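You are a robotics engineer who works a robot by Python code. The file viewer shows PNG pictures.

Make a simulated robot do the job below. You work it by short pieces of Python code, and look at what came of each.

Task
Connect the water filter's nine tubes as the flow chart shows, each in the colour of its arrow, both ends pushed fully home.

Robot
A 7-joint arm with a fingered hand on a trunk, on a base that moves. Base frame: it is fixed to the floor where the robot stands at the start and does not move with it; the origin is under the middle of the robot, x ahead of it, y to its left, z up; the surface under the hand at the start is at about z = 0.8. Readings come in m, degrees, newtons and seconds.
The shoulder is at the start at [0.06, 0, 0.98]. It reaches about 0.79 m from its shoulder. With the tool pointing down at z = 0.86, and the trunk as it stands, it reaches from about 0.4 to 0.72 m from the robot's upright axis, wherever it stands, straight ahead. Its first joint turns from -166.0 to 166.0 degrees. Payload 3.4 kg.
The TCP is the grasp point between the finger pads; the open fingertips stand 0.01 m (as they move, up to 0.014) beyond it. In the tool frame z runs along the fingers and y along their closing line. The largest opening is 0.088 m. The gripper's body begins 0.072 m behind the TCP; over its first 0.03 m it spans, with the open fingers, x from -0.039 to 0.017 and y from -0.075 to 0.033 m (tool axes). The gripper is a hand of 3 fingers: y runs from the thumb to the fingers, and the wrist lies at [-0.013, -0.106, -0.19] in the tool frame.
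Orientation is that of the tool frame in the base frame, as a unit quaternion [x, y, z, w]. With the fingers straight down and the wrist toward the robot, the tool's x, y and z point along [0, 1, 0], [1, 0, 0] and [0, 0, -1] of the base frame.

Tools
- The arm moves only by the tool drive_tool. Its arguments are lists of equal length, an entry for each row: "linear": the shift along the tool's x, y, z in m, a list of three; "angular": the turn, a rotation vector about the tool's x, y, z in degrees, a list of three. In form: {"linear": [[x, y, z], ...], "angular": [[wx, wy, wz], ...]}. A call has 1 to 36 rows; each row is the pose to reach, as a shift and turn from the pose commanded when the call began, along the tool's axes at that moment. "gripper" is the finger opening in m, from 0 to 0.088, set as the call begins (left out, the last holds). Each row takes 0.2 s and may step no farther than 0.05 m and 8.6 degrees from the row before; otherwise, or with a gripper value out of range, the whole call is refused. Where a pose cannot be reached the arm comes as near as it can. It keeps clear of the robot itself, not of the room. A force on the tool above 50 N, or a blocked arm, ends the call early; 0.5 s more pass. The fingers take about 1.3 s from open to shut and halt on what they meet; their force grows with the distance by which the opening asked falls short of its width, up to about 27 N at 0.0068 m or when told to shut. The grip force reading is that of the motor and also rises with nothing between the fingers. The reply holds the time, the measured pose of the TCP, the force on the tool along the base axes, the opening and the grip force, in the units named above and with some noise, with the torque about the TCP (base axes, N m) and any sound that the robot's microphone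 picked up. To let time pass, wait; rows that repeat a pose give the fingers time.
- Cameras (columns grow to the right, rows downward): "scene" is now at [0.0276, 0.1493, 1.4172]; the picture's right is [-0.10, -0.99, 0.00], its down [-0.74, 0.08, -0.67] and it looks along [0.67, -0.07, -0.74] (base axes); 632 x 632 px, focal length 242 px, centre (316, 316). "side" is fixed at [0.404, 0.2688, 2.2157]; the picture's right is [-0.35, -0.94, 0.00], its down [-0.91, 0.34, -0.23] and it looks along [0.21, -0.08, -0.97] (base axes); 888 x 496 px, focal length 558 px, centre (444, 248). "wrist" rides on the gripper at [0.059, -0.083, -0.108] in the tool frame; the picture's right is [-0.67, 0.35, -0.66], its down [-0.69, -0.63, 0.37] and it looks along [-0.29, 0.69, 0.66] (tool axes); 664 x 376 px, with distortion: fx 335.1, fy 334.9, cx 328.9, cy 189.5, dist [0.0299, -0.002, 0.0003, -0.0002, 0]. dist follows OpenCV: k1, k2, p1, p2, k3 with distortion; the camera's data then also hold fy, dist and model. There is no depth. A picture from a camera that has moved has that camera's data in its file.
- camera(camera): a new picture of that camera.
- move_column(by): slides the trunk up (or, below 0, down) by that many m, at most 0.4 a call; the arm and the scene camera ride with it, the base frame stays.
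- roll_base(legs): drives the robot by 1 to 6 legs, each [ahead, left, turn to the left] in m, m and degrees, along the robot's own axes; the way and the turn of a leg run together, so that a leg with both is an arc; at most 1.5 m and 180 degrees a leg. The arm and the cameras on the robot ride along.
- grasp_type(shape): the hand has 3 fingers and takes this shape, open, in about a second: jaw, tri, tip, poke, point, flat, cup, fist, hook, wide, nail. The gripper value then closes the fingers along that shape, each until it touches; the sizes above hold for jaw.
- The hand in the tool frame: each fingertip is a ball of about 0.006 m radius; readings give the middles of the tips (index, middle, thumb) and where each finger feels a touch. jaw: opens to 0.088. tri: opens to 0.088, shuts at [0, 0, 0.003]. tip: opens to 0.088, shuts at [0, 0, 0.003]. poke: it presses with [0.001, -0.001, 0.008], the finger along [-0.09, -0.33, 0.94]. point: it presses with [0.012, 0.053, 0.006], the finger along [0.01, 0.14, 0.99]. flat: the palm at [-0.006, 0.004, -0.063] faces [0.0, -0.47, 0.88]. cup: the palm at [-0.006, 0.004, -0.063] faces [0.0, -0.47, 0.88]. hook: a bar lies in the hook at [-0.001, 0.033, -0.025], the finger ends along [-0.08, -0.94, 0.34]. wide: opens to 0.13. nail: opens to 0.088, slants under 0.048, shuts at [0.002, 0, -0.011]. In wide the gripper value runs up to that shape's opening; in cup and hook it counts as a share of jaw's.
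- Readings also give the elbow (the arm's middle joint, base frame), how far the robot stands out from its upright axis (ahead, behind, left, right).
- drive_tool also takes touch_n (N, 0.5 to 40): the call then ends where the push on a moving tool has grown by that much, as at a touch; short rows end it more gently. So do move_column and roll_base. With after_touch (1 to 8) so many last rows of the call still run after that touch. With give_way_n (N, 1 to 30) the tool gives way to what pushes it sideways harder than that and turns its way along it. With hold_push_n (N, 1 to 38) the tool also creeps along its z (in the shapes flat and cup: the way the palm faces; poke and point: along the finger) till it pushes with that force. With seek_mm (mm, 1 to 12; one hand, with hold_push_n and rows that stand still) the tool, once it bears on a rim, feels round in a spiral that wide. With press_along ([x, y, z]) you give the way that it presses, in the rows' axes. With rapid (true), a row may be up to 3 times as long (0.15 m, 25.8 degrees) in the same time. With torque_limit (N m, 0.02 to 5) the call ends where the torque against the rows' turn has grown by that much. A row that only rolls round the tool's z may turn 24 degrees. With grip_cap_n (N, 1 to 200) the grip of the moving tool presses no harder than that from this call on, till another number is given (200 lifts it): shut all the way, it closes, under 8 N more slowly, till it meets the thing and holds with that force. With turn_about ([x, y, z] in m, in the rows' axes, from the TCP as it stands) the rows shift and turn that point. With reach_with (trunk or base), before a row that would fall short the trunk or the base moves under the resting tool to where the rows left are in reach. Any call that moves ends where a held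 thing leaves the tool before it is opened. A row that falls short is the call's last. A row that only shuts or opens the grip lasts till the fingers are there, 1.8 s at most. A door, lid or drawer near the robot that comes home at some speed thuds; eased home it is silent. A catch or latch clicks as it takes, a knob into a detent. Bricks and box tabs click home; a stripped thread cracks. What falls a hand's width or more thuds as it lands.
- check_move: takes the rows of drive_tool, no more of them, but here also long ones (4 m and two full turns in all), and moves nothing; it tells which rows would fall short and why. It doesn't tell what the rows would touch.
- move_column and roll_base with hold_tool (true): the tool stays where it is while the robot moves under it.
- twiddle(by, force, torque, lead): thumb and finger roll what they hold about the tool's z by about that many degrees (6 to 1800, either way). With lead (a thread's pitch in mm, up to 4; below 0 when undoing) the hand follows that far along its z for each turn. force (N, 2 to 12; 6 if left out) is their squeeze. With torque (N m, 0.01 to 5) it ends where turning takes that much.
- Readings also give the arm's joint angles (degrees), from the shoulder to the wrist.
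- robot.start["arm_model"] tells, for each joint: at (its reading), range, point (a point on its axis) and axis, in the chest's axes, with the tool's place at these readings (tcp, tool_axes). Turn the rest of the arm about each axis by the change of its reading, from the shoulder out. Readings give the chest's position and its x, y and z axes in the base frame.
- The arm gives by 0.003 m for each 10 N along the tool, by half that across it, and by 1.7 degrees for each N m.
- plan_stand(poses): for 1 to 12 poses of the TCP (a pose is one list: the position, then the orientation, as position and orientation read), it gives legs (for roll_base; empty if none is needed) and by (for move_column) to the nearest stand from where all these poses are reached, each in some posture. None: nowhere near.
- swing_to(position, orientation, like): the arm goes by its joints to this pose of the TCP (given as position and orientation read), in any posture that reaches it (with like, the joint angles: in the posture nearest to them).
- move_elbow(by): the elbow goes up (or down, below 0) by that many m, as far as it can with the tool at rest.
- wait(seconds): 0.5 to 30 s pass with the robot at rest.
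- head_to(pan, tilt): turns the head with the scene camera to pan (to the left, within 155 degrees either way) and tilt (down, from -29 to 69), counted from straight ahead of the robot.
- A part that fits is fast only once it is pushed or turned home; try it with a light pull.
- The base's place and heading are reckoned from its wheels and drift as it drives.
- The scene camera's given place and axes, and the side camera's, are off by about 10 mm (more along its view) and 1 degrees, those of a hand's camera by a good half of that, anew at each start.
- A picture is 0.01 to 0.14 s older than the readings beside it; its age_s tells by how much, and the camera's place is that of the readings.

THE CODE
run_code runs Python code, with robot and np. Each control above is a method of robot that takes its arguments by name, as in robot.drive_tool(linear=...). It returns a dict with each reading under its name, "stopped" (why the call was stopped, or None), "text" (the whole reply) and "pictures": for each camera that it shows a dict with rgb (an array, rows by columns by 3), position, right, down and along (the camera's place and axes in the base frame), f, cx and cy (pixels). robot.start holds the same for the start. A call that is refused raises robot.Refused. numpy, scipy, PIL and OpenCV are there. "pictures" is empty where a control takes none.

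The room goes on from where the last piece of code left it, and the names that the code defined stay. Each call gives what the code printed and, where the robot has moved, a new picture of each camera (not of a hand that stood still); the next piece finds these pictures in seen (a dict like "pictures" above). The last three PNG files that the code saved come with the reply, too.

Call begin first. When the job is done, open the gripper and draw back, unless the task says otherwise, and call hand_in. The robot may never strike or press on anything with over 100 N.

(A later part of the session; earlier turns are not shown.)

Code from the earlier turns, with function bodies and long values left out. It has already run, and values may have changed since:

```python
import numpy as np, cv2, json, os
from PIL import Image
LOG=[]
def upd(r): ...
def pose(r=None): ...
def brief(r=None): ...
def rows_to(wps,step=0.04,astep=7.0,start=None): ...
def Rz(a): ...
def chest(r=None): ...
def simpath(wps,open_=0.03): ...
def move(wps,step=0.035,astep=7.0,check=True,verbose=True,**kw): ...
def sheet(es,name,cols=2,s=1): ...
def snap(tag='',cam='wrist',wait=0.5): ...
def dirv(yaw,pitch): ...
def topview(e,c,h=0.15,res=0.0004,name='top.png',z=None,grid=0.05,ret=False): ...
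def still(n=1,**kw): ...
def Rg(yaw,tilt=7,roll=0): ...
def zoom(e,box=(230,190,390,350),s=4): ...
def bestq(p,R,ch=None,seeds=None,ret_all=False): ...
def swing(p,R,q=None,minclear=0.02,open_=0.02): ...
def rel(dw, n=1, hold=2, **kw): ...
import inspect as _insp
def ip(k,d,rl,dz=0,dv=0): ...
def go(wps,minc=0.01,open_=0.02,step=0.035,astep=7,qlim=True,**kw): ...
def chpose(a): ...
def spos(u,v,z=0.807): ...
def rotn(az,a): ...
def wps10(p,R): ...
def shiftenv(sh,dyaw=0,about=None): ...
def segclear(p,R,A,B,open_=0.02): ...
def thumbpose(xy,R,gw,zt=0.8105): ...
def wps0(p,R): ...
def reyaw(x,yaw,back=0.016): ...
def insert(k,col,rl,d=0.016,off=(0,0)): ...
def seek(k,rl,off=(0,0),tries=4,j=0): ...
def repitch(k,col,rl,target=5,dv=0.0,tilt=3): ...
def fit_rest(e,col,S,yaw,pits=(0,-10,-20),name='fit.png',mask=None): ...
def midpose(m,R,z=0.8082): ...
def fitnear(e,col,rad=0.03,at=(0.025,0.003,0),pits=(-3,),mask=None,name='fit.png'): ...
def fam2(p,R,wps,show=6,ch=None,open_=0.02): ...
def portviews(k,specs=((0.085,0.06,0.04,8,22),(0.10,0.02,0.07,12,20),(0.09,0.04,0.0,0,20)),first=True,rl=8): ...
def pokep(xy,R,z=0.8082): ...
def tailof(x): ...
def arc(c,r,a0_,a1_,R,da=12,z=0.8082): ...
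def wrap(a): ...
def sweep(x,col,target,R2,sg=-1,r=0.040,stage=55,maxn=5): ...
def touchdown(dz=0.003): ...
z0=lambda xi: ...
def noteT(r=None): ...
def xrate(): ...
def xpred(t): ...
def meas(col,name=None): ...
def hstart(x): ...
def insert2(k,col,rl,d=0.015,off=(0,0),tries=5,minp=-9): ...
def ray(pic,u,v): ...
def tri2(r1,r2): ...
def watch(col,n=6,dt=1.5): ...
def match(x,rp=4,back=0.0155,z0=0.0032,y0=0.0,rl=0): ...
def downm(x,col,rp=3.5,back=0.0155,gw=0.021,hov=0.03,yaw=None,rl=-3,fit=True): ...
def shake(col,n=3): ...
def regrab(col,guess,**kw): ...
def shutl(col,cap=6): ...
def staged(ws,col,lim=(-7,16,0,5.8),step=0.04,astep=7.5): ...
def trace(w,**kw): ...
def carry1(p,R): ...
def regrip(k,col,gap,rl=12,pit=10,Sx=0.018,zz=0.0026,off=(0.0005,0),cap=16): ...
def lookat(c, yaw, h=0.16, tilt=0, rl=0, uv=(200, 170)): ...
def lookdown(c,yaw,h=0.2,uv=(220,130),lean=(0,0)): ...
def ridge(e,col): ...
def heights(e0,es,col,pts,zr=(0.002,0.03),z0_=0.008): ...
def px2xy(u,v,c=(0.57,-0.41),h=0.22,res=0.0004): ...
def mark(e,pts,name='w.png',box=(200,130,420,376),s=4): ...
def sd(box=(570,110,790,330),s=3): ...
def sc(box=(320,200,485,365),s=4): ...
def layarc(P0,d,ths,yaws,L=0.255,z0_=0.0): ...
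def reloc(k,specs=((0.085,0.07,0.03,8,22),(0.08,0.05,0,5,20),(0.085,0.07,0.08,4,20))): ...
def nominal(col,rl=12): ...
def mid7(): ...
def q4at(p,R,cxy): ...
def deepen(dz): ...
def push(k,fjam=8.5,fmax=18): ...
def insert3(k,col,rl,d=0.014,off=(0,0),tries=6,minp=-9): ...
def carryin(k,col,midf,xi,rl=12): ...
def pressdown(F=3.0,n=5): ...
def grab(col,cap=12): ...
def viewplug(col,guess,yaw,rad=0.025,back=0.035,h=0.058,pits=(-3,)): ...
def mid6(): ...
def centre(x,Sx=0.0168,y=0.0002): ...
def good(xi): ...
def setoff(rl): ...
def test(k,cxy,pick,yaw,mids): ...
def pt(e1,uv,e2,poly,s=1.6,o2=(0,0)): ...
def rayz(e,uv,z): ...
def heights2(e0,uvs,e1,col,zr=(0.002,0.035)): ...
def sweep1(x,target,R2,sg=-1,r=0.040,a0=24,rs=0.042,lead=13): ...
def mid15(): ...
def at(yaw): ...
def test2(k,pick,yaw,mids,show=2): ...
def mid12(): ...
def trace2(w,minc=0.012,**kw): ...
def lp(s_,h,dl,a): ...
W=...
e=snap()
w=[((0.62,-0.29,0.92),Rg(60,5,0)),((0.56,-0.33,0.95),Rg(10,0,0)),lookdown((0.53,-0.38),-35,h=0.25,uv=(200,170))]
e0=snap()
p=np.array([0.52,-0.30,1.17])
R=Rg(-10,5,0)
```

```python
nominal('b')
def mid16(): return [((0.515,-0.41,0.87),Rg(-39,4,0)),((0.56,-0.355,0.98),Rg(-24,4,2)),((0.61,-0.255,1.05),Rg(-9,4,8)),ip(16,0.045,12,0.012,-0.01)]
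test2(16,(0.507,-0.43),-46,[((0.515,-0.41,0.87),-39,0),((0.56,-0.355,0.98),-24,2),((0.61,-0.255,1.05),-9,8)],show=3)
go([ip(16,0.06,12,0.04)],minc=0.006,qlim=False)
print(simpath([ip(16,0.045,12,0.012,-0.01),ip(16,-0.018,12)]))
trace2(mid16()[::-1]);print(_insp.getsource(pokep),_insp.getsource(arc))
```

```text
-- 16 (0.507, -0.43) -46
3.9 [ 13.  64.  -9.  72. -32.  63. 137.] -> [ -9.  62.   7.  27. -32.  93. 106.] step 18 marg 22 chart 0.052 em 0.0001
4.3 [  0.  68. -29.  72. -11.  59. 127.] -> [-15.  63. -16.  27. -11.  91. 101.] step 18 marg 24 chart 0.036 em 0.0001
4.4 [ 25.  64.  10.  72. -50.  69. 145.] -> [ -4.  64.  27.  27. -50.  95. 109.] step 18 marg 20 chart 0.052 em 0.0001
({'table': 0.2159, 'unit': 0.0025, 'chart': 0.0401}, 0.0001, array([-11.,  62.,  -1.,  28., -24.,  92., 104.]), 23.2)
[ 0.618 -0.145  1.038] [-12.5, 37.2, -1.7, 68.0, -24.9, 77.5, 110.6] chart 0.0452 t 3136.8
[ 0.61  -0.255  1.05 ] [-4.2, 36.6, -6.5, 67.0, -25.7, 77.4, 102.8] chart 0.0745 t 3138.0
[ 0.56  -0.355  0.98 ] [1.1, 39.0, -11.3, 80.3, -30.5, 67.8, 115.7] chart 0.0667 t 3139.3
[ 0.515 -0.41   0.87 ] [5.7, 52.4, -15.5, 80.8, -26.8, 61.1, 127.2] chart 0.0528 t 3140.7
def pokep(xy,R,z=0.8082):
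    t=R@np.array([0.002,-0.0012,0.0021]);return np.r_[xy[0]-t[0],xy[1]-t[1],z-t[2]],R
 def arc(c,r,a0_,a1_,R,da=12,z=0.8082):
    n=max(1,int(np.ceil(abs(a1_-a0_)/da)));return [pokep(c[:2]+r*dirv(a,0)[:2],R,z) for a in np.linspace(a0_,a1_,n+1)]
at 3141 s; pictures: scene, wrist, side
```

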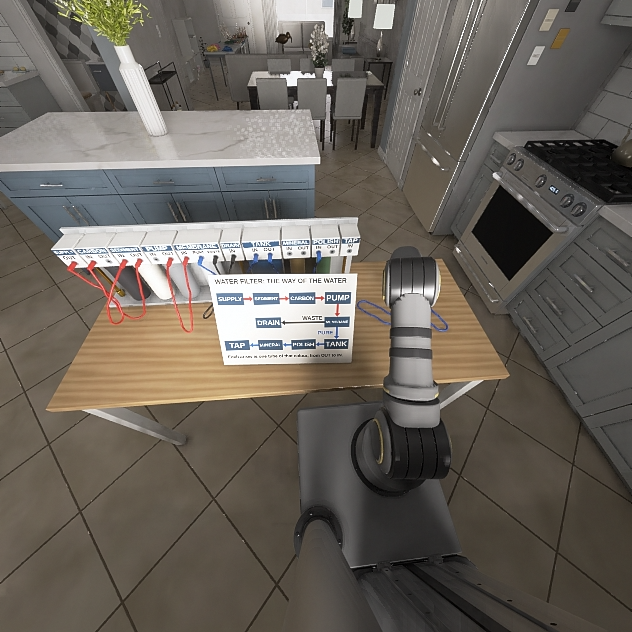

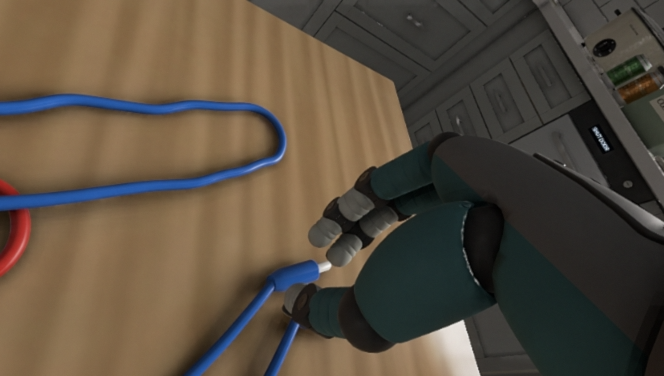

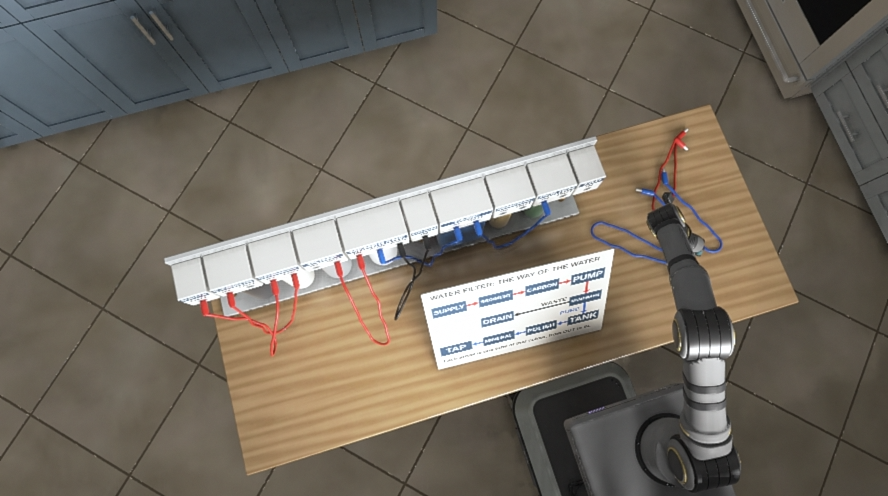

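```python
print([ (k,q4at(*ip(k,-0.018,12),c)) for k,c in ((16,chest()[0][:2]),(16,(0.06,-0.11)),(16,(0.063,-0.08)),(13,(0.07,0.0)),(13,(0.073,0.03)))])
upd(robot.grasp_type(shape='poke'));still(3,gripper=0.0)
x,e=viewplug('b',(0.464,-0.424),-30,rad=0.012,back=0.045,h=0.065)
topview(e,(0.49,-0.42),h=0.07,res=0.0002,grid=0.02);print(tailof(x))
```

```text
[(16, (np.float64(27.0), 0.0001)), (16, (np.float64(45.0), 0.0)), (16, (np.float64(48.0), 0.0)), (13, (np.float64(44.0), 0.0)), (13, (np.float64(48.0), 0.0))]
[   1.8704    0.465    -0.424  -168.    ]
  [   0.4653   -0.4241    0.8064 -168.86      3.8959] -> [   0.4656   -0.424     0.8068 -168.2669    0.1502] res 0.38 w 1.00 c 23.8 low -0.1
in hand S [38.7 -1.6 66.2] yaw 138.0 pitch -3.8
[ 0.4989 -0.4171  0.8067]
at 3145 s; pictures: scene, wrist, side, fit.png, top.png
```

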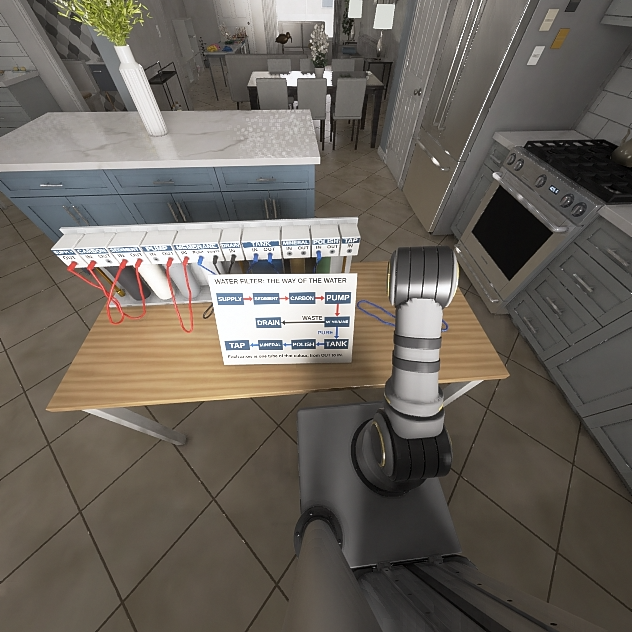

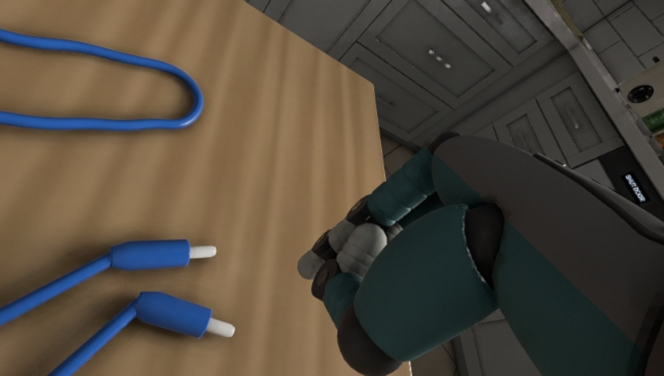

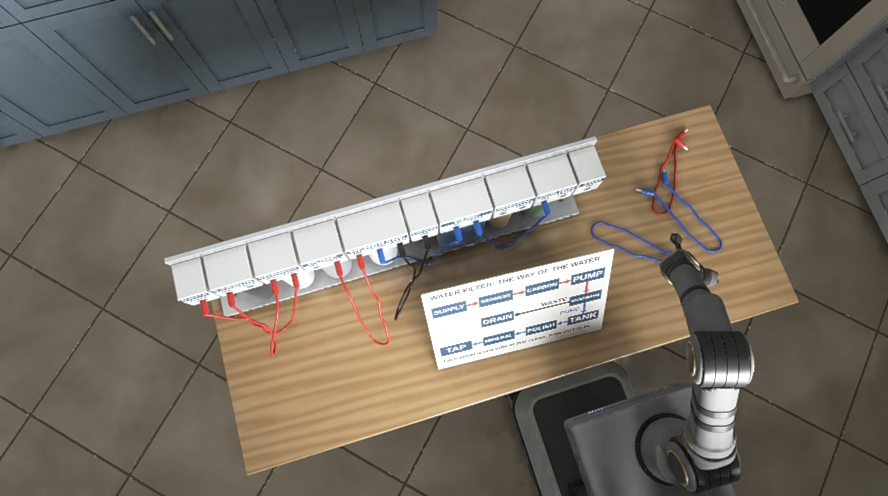

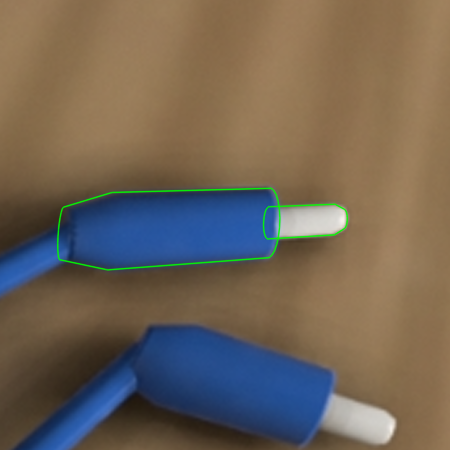

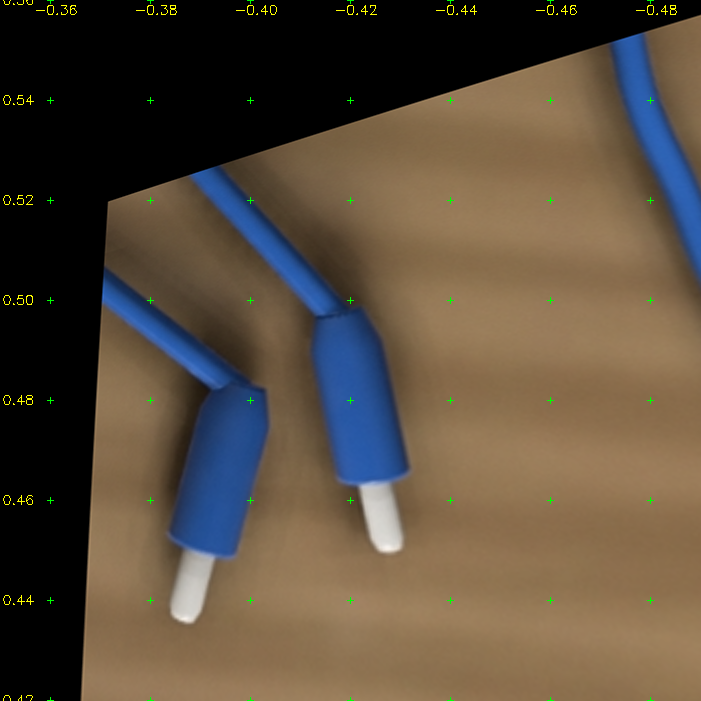

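```python
es=sweep1(x,-47,Rg(-30,6,0),sg=1,a0=20,rs=0.043)
tl=tailof(x)
x2,e=viewplug('b',(tl+0.034*dirv(-47,0))[:2],-40,rad=0.025)
topview(e,(0.50,-0.42),h=0.07,res=0.0002,grid=0.02);print(tailof(x2))
sheet([zoom(e_,(180,150,420,376),2) for e_ in es],'a.png',2)
```

```text
[   1.6851    0.5271   -0.4564 -126.    ]
  [   0.528    -0.4549    0.8068 -124.2012   -0.9444] -> [   0.5282   -0.4546    0.8075 -123.6707    1.3126] res 0.16 w 0.85 c 14.4 low 0.1
in hand S [45.1  6.2 54.4] yaw 83.7 pitch -0.8
[ 0.5471 -0.4263  0.8067]
at 3157 s; pictures: scene, wrist, side, fit.png, top.png, a.png
```

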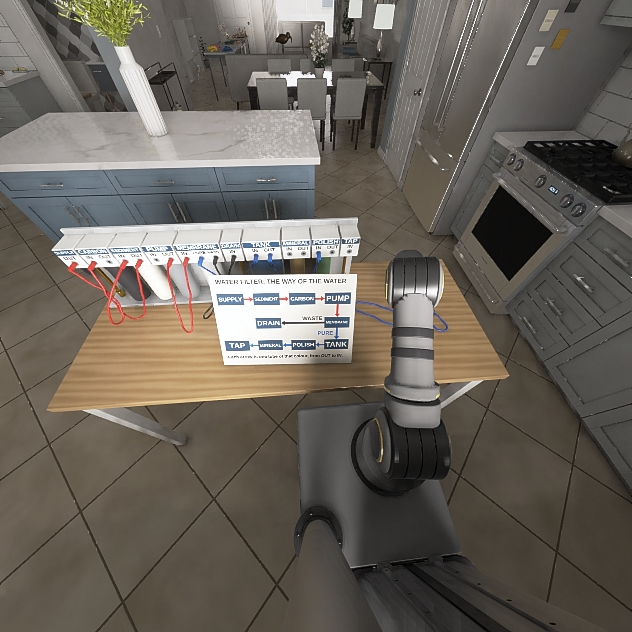

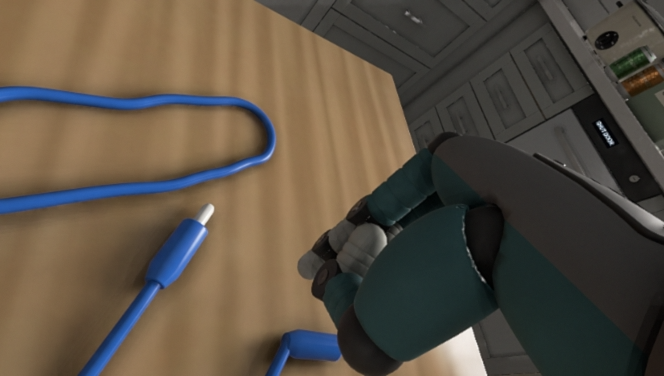

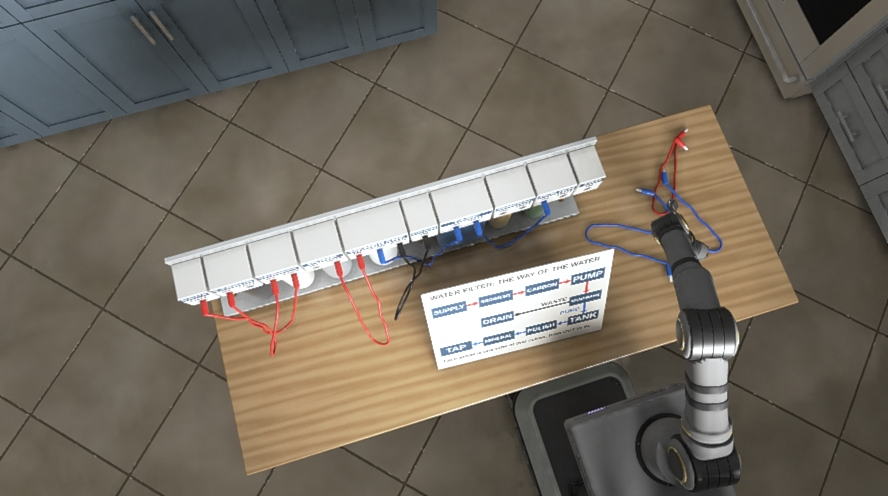

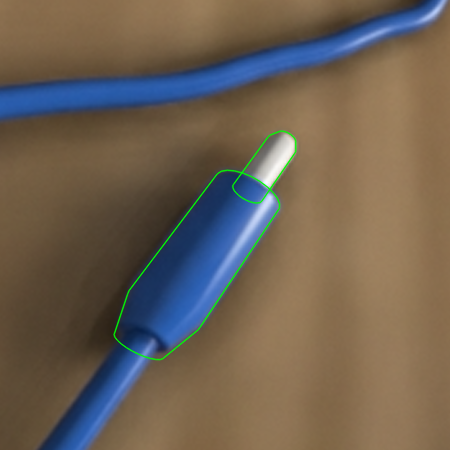

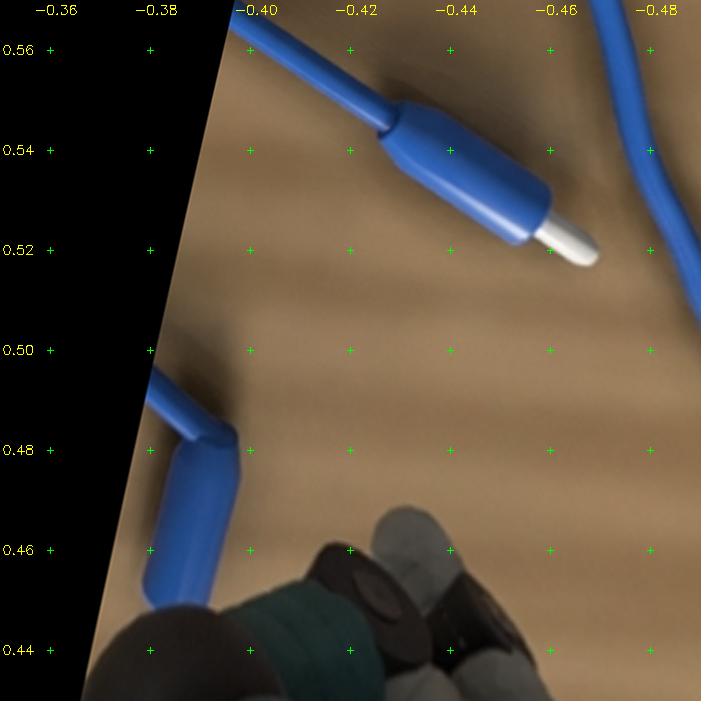

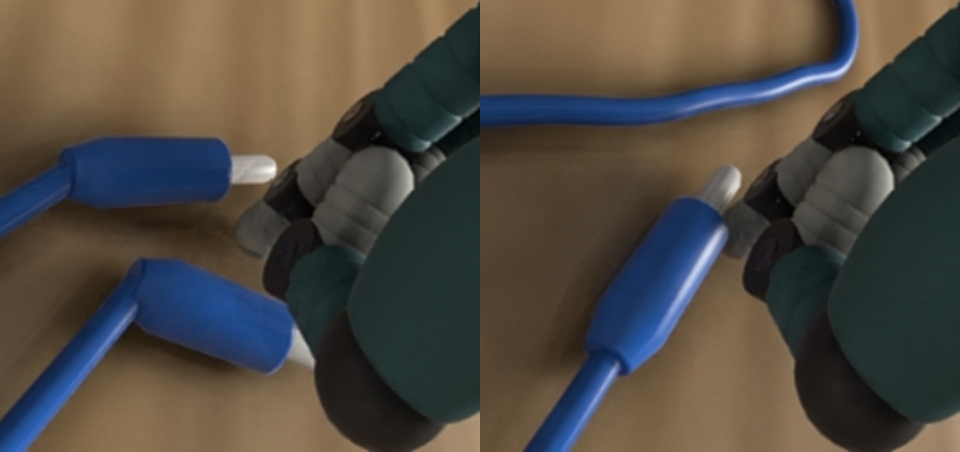

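```python
def tailpush(x,da,R2,sg=1,piv=0.024,s=0.020,pre=22):
    a=dirv(x[3],0);c=tailof(x)+a*piv;rr=np.hypot(s,0.012);of=np.degrees(np.arctan2(0.012,s));b=x[3]+180
    s_=c[:2]+0.0245*dirv(b-sg*(of+pre),0)[:2];p,R=pose()
    w=arc(c,rr,b-sg*of,b-sg*of+sg*da,R2)
    sp=simpath([(np.r_[p[:2],max(p[2],0.832)],R),pokep(s_,R2,0.84),pokep(s_,R2)]+w,0.01);assert sp[1]<0.002 and min(sp[0].values())>0.002,sp
    move([(np.r_[p[:2],max(p[2],0.832)],R),pokep(s_,R2,0.84)],verbose=False);move([pokep(s_,R2,0.8175)],verbose=False);move([pokep(s_,R2,0.8088)],step=0.004,verbose=False,touch_n=3);e0=snap()
    move(w,step=0.005,verbose=False);e1=snap()
    p,R=pose();away=dirv(b+sg*da-sg*90,0)
    move([(p+away*0.002+[0,0,0.004],R),(p+away*0.003+[0,0,0.03],R)],step=0.015,verbose=False);return [e0,e1]
es=tailpush(x2,65,Rg(-30,6,0))
x2,e=viewplug('b',(0.538,-0.453),-40,rad=0.025)
topview(e,(0.52,-0.43),h=0.07,res=0.0002,grid=0.02);print(tailof(x2))
sheet([zoom(e_,(180,150,420,376),2) for e_ in es],'a.png',2)
```

```text
[ 0.8035  0.5235 -0.426  42.    ]
  [  0.5226  -0.4202   0.8055  87.9864 -58.9958] -> [  0.5268  -0.42     0.8142  89.8846 -66.9679] res 0.51 w 0.51 c 54.2 low -0.2
in hand S [  0.3 -17.9  43.1] yaw -137.3 pitch 63.4
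[ 0.5267 -0.4333  0.8455]
at 3165 s; pictures: scene, wrist, side, fit.png, top.png, a.png
```

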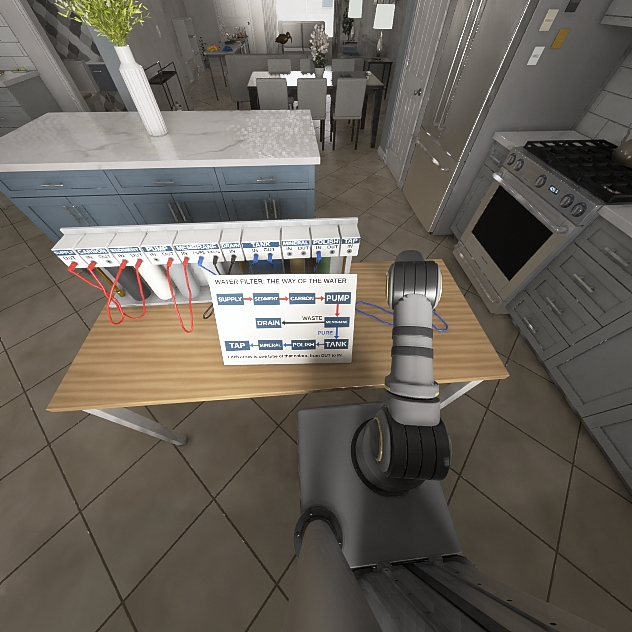

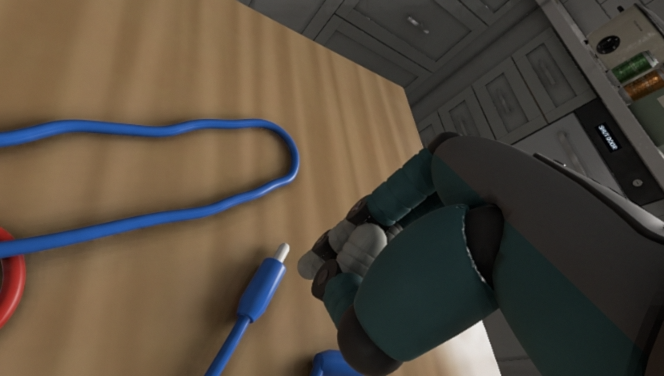

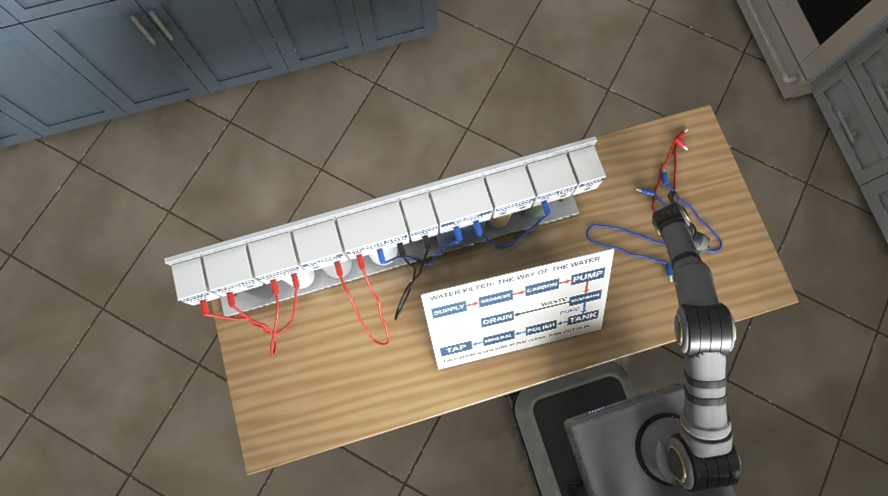

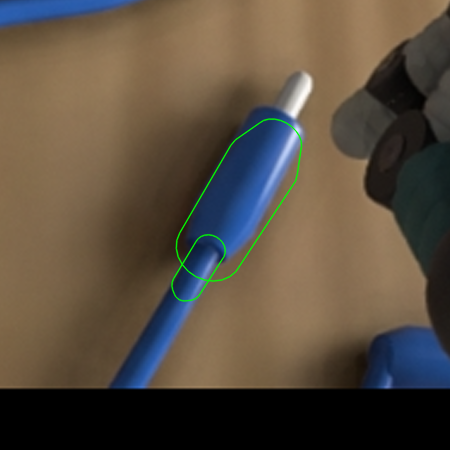

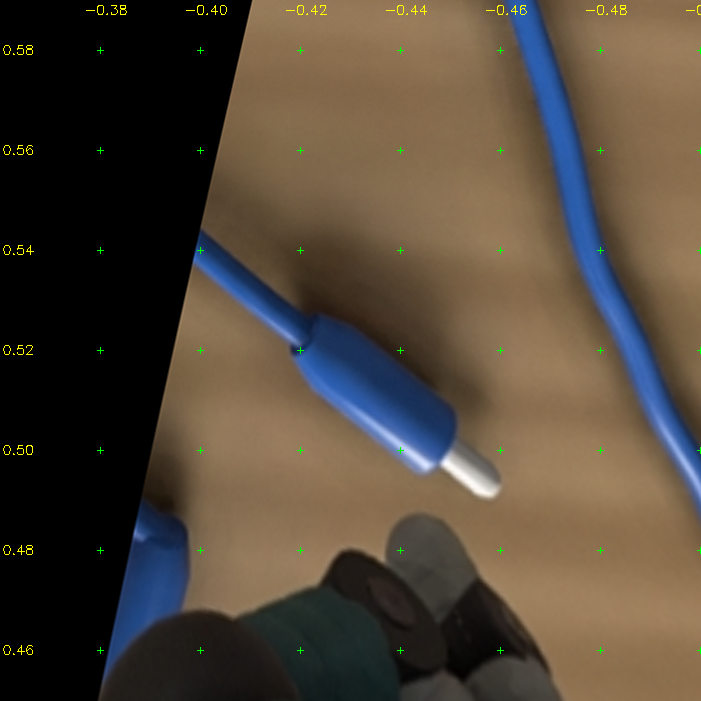

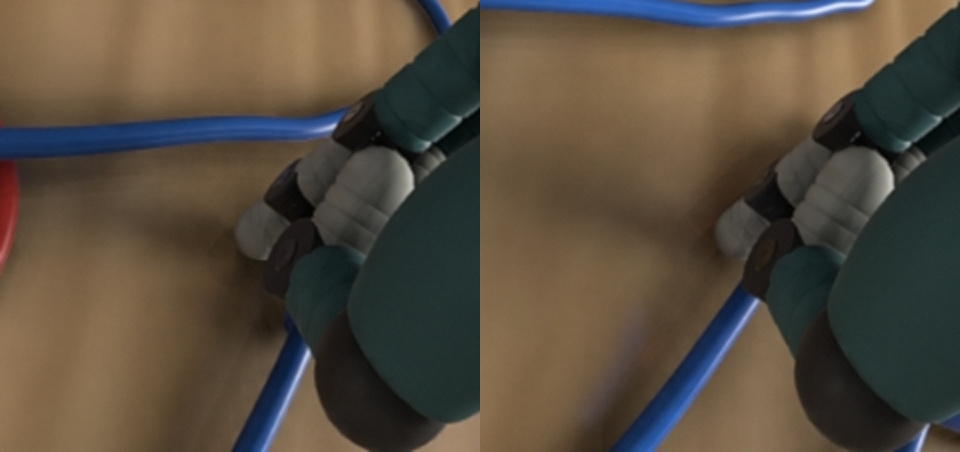

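```python
rel([0,0,0.02],1,0);upd(robot.grasp_type(shape='jaw'));still(3,gripper=0.02)
w=[((0.50,-0.46,0.875),Rg(5,5,0)),((0.49,-0.465,0.87),Rg(50,5,0))];print(simpath(w));go(w,qlim=False)
x,e=viewplug('b',(0.501,-0.447),51,rad=0.012,back=0.025,h=0.05);print(tailof(x));brief()
```

```text
({'table': 0.0642, 'unit': 0.11, 'chart': 0.0728}, 0.0, array([ 15.,  41., -29., 109., -74., -20.,  88.]), 37.2)
[   1.8401    0.5035   -0.447  -132.    ]
  [   0.503    -0.4466    0.8076 -130.5656    3.4602] -> [   0.5036   -0.4469    0.8066 -129.0972   -0.    ] res 0.36 w 0.98 c 20.8 low -0.2
in hand S [24.3  0.4 44.8] yaw 179.9 pitch -5.2
[ 0.525  -0.4205  0.8066]
t 3174.4 p [ 0.4859 -0.4681  0.8488] x [0.63  0.772 0.09 ] z [ 0.061  0.067 -0.996] F [0.1, 0.6, 0.2] w 0.0196 gf 0.0 q [16.5, 44.3, -28.5, 108.3, -66.8, -22.0, 79.7] stop None
at 3174 s; pictures: scene, wrist, side, fit.png
```

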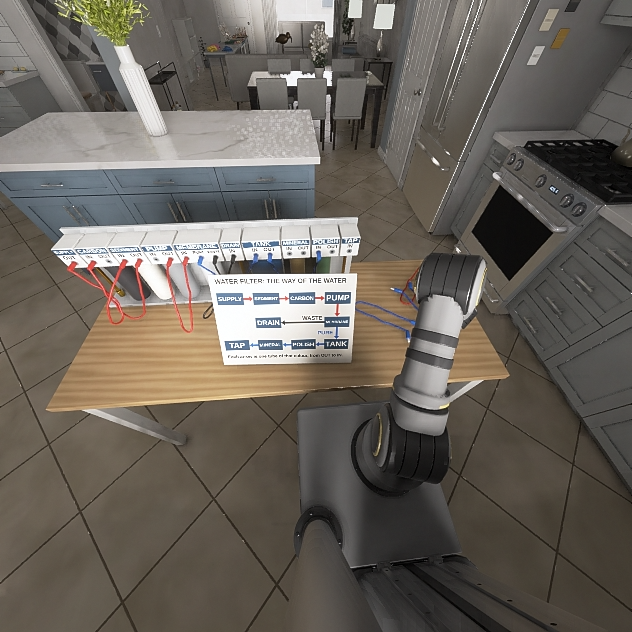

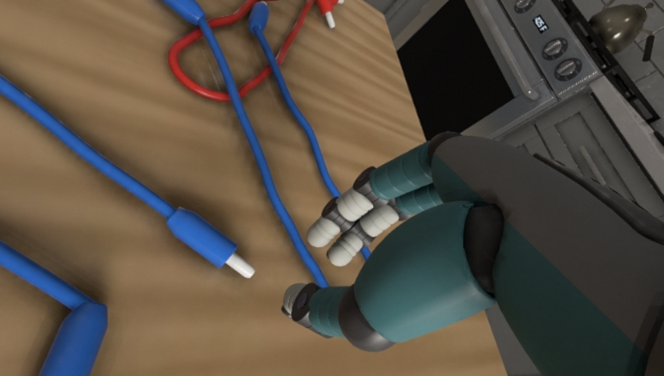

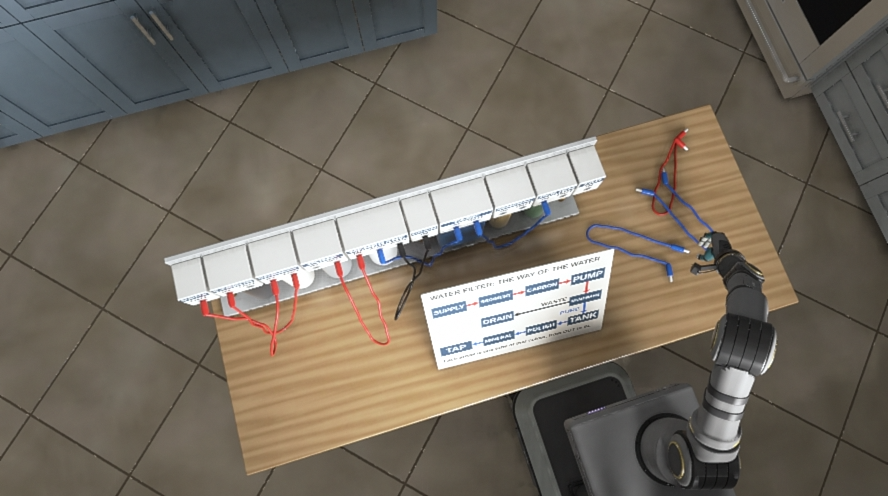

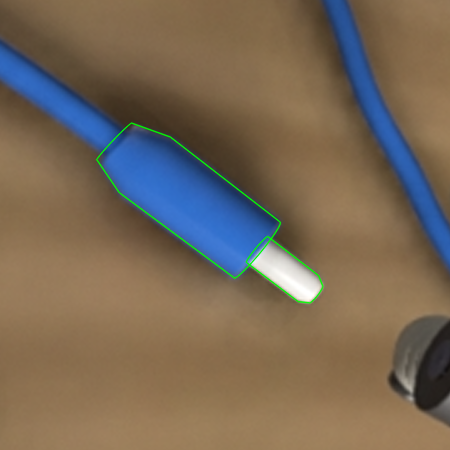

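```python
def turngrip(x,tail2,yaw2,rev=True,back=0.015,dry=False,cap=5):
    a=dirv(x[3],0);tl=tailof(np.r_[x[:4],0]);R=Rg(x[3]+(180 if rev else 0),3,0);c=x[:3]-a*back
    p=c-R@np.array([0,0,0.003]);p[2]=0.8100;dy=wrap(yaw2-x[3]) if abs(yaw2-x[3])<=180 else (yaw2-x[3]);n=int(np.ceil(abs(dy)/10));w=[]
    for t in np.linspace(0,1,n+1):
        T=np.r_[tl[:2]*(1-t)+np.array(tail2)*t,0];Q=Rz(dy*t);v=p-np.r_[tl[:2],0];w.append((T+Q@v+[0,0,0.0008],Q@R))
    s=simpath([(p+[0,0,0.03],R),(p,R)]+w);print(dy,s)
    if dry: return
    assert s[1]<0.002 and min(s[0].values())>0.002 and s[3]>8
    move([(p+[0,0,0.03],R),(p+[0,0,0.005],R)],gripper=0.021,step=0.022,verbose=False)
    lin,ang=rows_to([(p-[0,0,0.003],R)],0.0012,4);r=upd(robot.drive_tool(linear=lin,angular=ang,touch_n=2.5))
    if r['stopped']: rel([0,0,0.0004],1,0)
    print('z',pose()[0][2]);e0=snap()
    r=still(3,gripper=0.0,grip_cap_n=cap);print(r.get('touch'),r['width']);e1=snap()
    move(w,step=0.008,astep=6,verbose=False);rel([0,0,-0.0005],1,0);e2=snap()
    still(3,gripper=0.021);rel([0,0,0.03],3,0);e3=snap()
    sheet([zoom(e_,(180,150,420,376),2) for e_ in (e0,e1,e2,e3)],'a.png',2);return e3
turngrip(x,(0.517,-0.413),-48,dry=True)
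```

```text
81.09722837090442 ({'table': 0.0045, 'unit': 0.1998, 'chart': 0.1384}, 0.0, array([  25.,   71.,  -31.,   64., -106.,  -71.,   59.]), 39.0)
at 3174 s; pictures: none, as the robot has not moved
```

```python
e=turngrip(x,(0.517,-0.413),-48)
topview(e,(0.52,-0.43),h=0.07,res=0.0002,grid=0.02);brief()
```

```text
81.09722837090442 ({'table': 0.0045, 'unit': 0.1998, 'chart': 0.1384}, 0.0, array([  25.,   71.,  -31.,   64., -106.,  -71.,   59.]), 39.0)
z 0.8098
[[0.005, 0.0062, 0.0031], [-0.0114, 0.0067, 0.0053], [0.0002, -0.0078, 0.0031]] 0.0102
t 3190.9 p [ 0.5301 -0.4279  0.839 ] x [-0.669  0.741  0.062] z [-0.041  0.047 -0.998] F [-0.9, 0.2, 0.2] w 0.0205 gf 0.0 q [25.1, 67.0, -30.1, 65.6, -109.0, -72.9, 60.9] stop None
at 3191 s; pictures: scene, wrist, side, a.png, top.png
```

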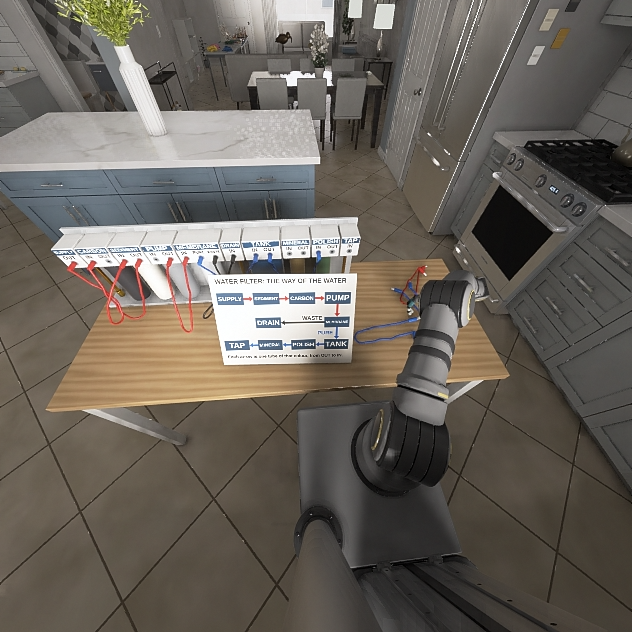

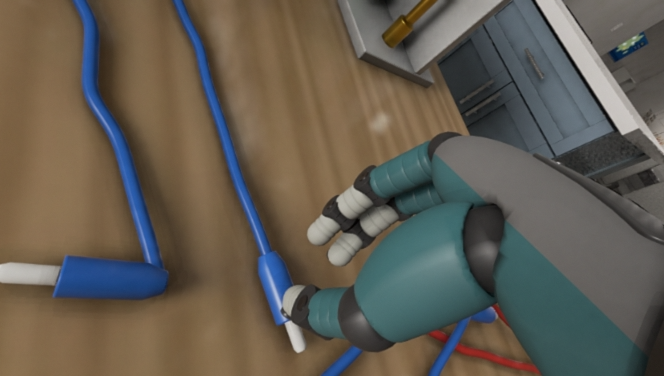

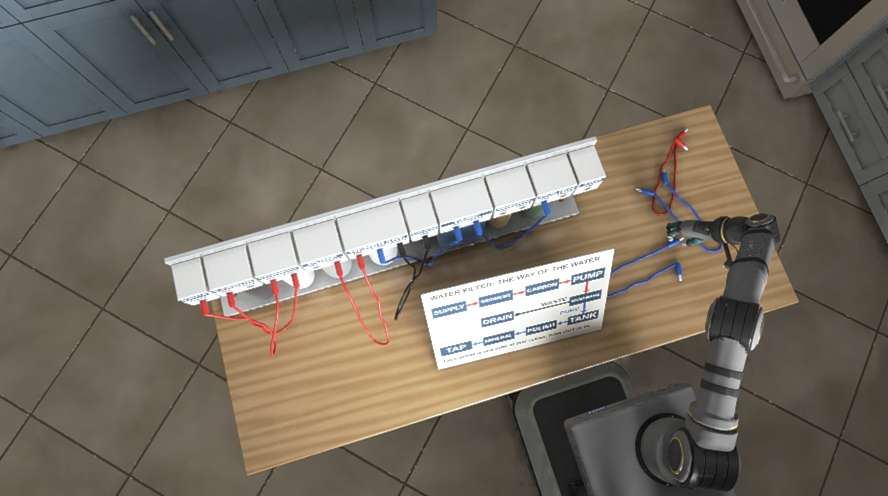

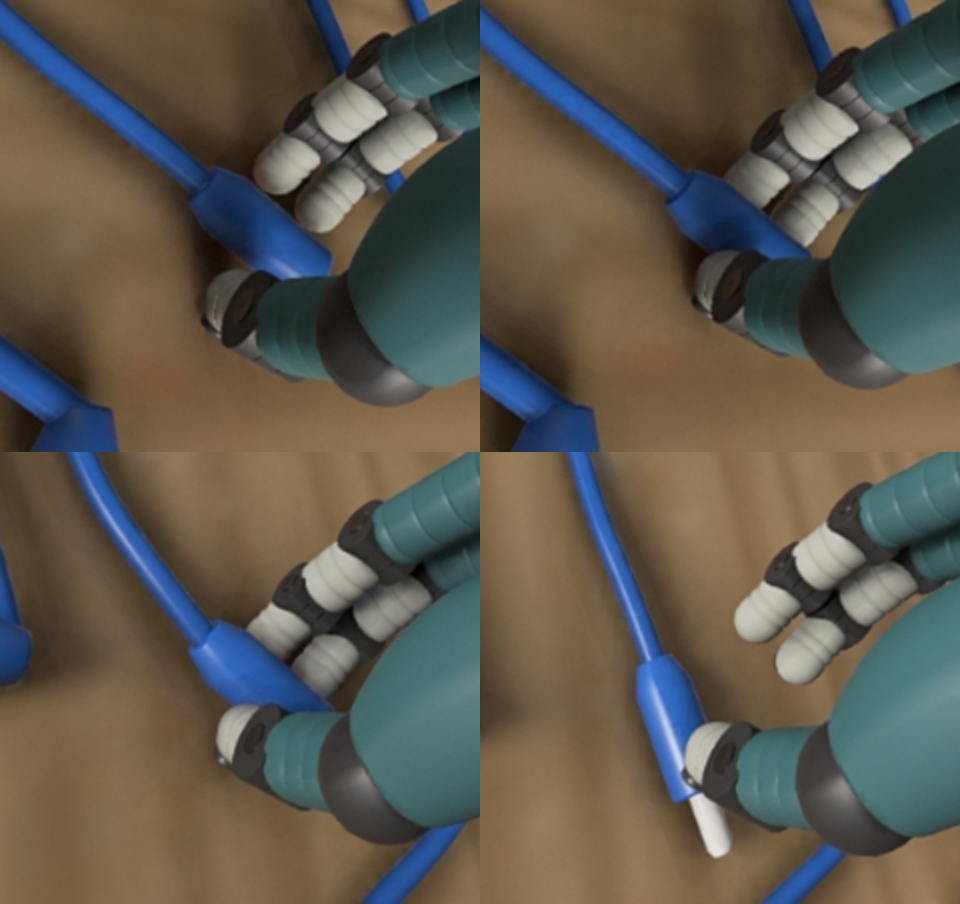

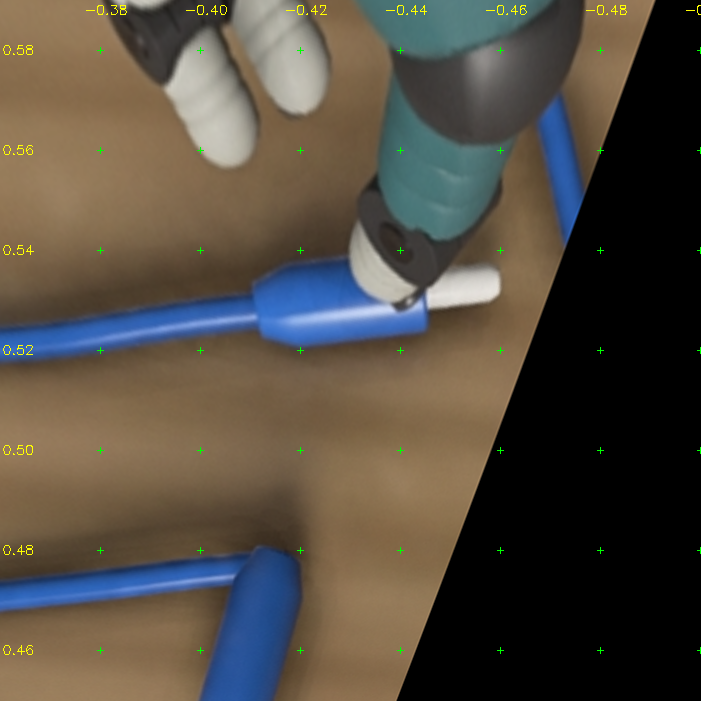

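```python
w=[((0.52,-0.44,0.90),Rg(120,3,0)),((0.50,-0.44,0.96),Rg(70,3,0))];print(simpath(w));go(w,qlim=False)
p,R=lookdown((0.50,-0.30),60,h=0.27,uv=(200,170));print(p,simpath([(p,R)]))
go([(p,R)],qlim=False);e0=snap();topview(e0,(0.50,-0.32),h=0.18,res=0.0004);brief()
```

```text
({'table': 0.0538, 'unit': 0.2058, 'chart': 0.1758}, 0.0, array([   3.,   32.,  -46.,  107., -102.,  -37.,  100.]), 39.8)
[ 0.4718 -0.3563  0.9408] ({'table': 0.1243, 'unit': 0.1776, 'chart': 0.0982}, 0.0, array([ -15.,   47.,  -58.,   94., -136.,  -62.,  151.]), 20.7)
t 3195.7 p [ 0.4726 -0.3557  0.943 ] x [ 0.498  0.867 -0.021] z [-0.505  0.271 -0.819] F [-0.1, -1.1, 0.0] w 0.0203 gf 0.0 q [-15.4, 48.2, -59.4, 93.3, -135.2, -63.1, 151.6] stop None
at 3196 s; pictures: scene, wrist, side, top.png
```

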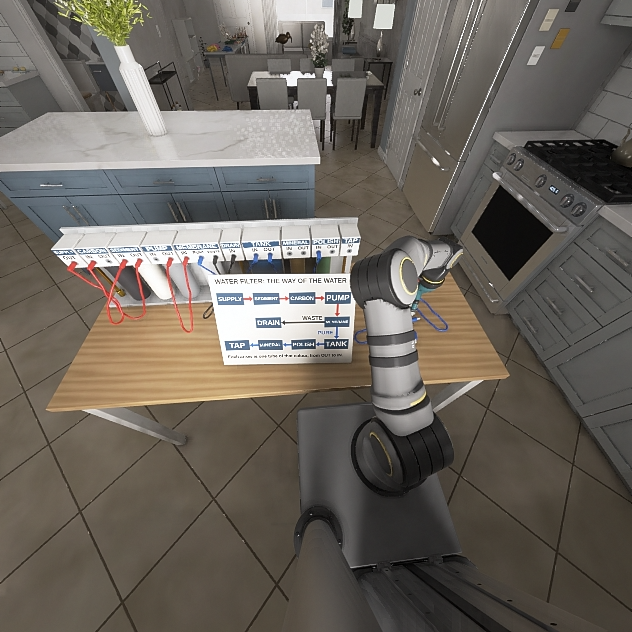

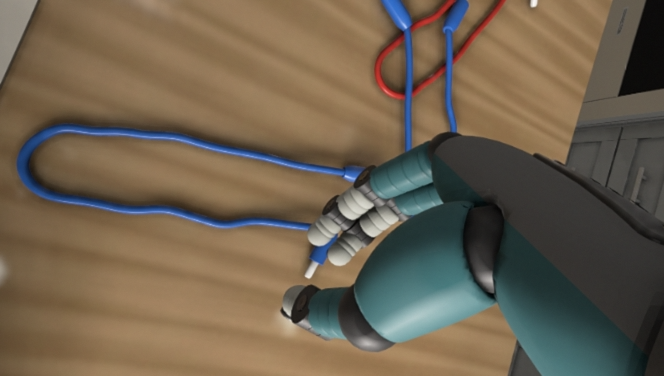

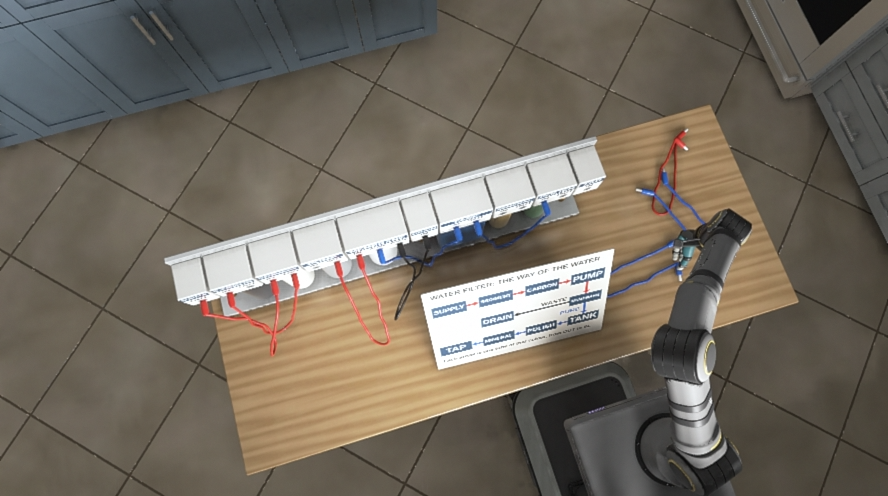

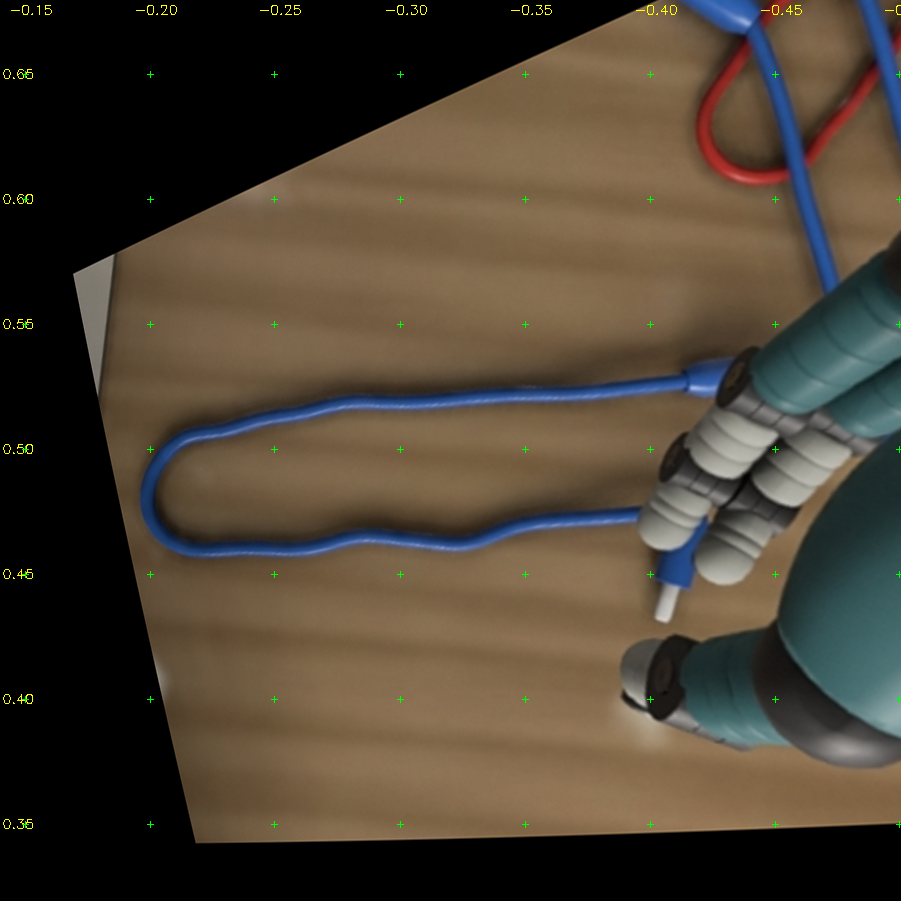

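```python
mids=[((0.545,-0.432,0.87),-74,0),((0.575,-0.395,0.98),-46,2),((0.612,-0.27,1.055),-16,8)]
for cxy in ((0.06,-0.135),(0.06,-0.15)):
    test(16,cxy,(0.53,-0.428),-86,mids)
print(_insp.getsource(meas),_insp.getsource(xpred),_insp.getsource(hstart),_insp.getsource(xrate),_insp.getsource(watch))
```

```text
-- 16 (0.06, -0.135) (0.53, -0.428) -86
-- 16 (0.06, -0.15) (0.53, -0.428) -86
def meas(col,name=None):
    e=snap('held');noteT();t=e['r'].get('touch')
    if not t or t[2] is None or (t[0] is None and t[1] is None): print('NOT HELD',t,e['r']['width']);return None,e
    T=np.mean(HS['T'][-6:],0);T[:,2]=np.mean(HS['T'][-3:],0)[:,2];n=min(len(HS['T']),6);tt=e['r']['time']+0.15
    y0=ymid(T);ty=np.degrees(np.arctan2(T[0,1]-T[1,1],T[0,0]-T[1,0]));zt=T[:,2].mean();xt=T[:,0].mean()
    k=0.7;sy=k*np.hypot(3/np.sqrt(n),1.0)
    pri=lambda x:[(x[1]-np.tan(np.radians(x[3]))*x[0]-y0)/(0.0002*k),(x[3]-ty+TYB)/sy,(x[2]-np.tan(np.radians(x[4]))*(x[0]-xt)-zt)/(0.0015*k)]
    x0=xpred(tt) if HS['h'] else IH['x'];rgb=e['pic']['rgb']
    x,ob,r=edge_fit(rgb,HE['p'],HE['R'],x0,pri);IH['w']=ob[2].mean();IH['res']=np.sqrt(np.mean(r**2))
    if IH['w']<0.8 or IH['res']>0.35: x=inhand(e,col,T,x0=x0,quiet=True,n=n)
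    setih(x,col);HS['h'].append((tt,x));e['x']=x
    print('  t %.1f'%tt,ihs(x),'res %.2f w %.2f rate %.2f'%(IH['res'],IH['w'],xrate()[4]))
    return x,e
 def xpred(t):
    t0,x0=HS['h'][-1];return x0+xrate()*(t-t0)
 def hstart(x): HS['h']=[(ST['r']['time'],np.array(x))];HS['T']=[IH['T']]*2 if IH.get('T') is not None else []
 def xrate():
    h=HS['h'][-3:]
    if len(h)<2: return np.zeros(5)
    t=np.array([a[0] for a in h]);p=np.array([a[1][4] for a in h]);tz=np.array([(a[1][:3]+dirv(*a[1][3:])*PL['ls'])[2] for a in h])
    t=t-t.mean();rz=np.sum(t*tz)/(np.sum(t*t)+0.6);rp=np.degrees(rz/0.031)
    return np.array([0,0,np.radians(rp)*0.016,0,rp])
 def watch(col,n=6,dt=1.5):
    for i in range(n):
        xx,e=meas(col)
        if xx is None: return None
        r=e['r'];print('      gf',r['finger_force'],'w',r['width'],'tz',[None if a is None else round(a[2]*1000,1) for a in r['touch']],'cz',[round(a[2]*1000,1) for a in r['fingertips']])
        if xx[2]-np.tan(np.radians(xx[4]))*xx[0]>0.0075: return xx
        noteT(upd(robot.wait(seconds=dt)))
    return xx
at 3196 s; pictures: none, as the robot has not moved
```

```python
idx=[i for i,e in enumerate(LOG) if e['cam']=='wrist' and 2700<e['r']['time']<3000]
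print(len(LOG),len(idx))
ims=[]
for i in idx:
    e=LOG[i]
    if e['tp'][0][2]<0.9 or e['tag']=='held':
        im=cv2.resize(e['pic']['rgb'][100:376,100:450],None,fx=0.62,fy=0.62,interpolation=cv2.INTER_AREA).copy();cv2.putText(im,'%d %.0f'%(i,e['r']['time']),(3,14),0,0.45,(255,255,0),1);ims.append(im)
print(len(ims));sheet(ims[-42:],'a.png',6)
```

```text
634 47
28
at 3196 s; pictures: a.png
```

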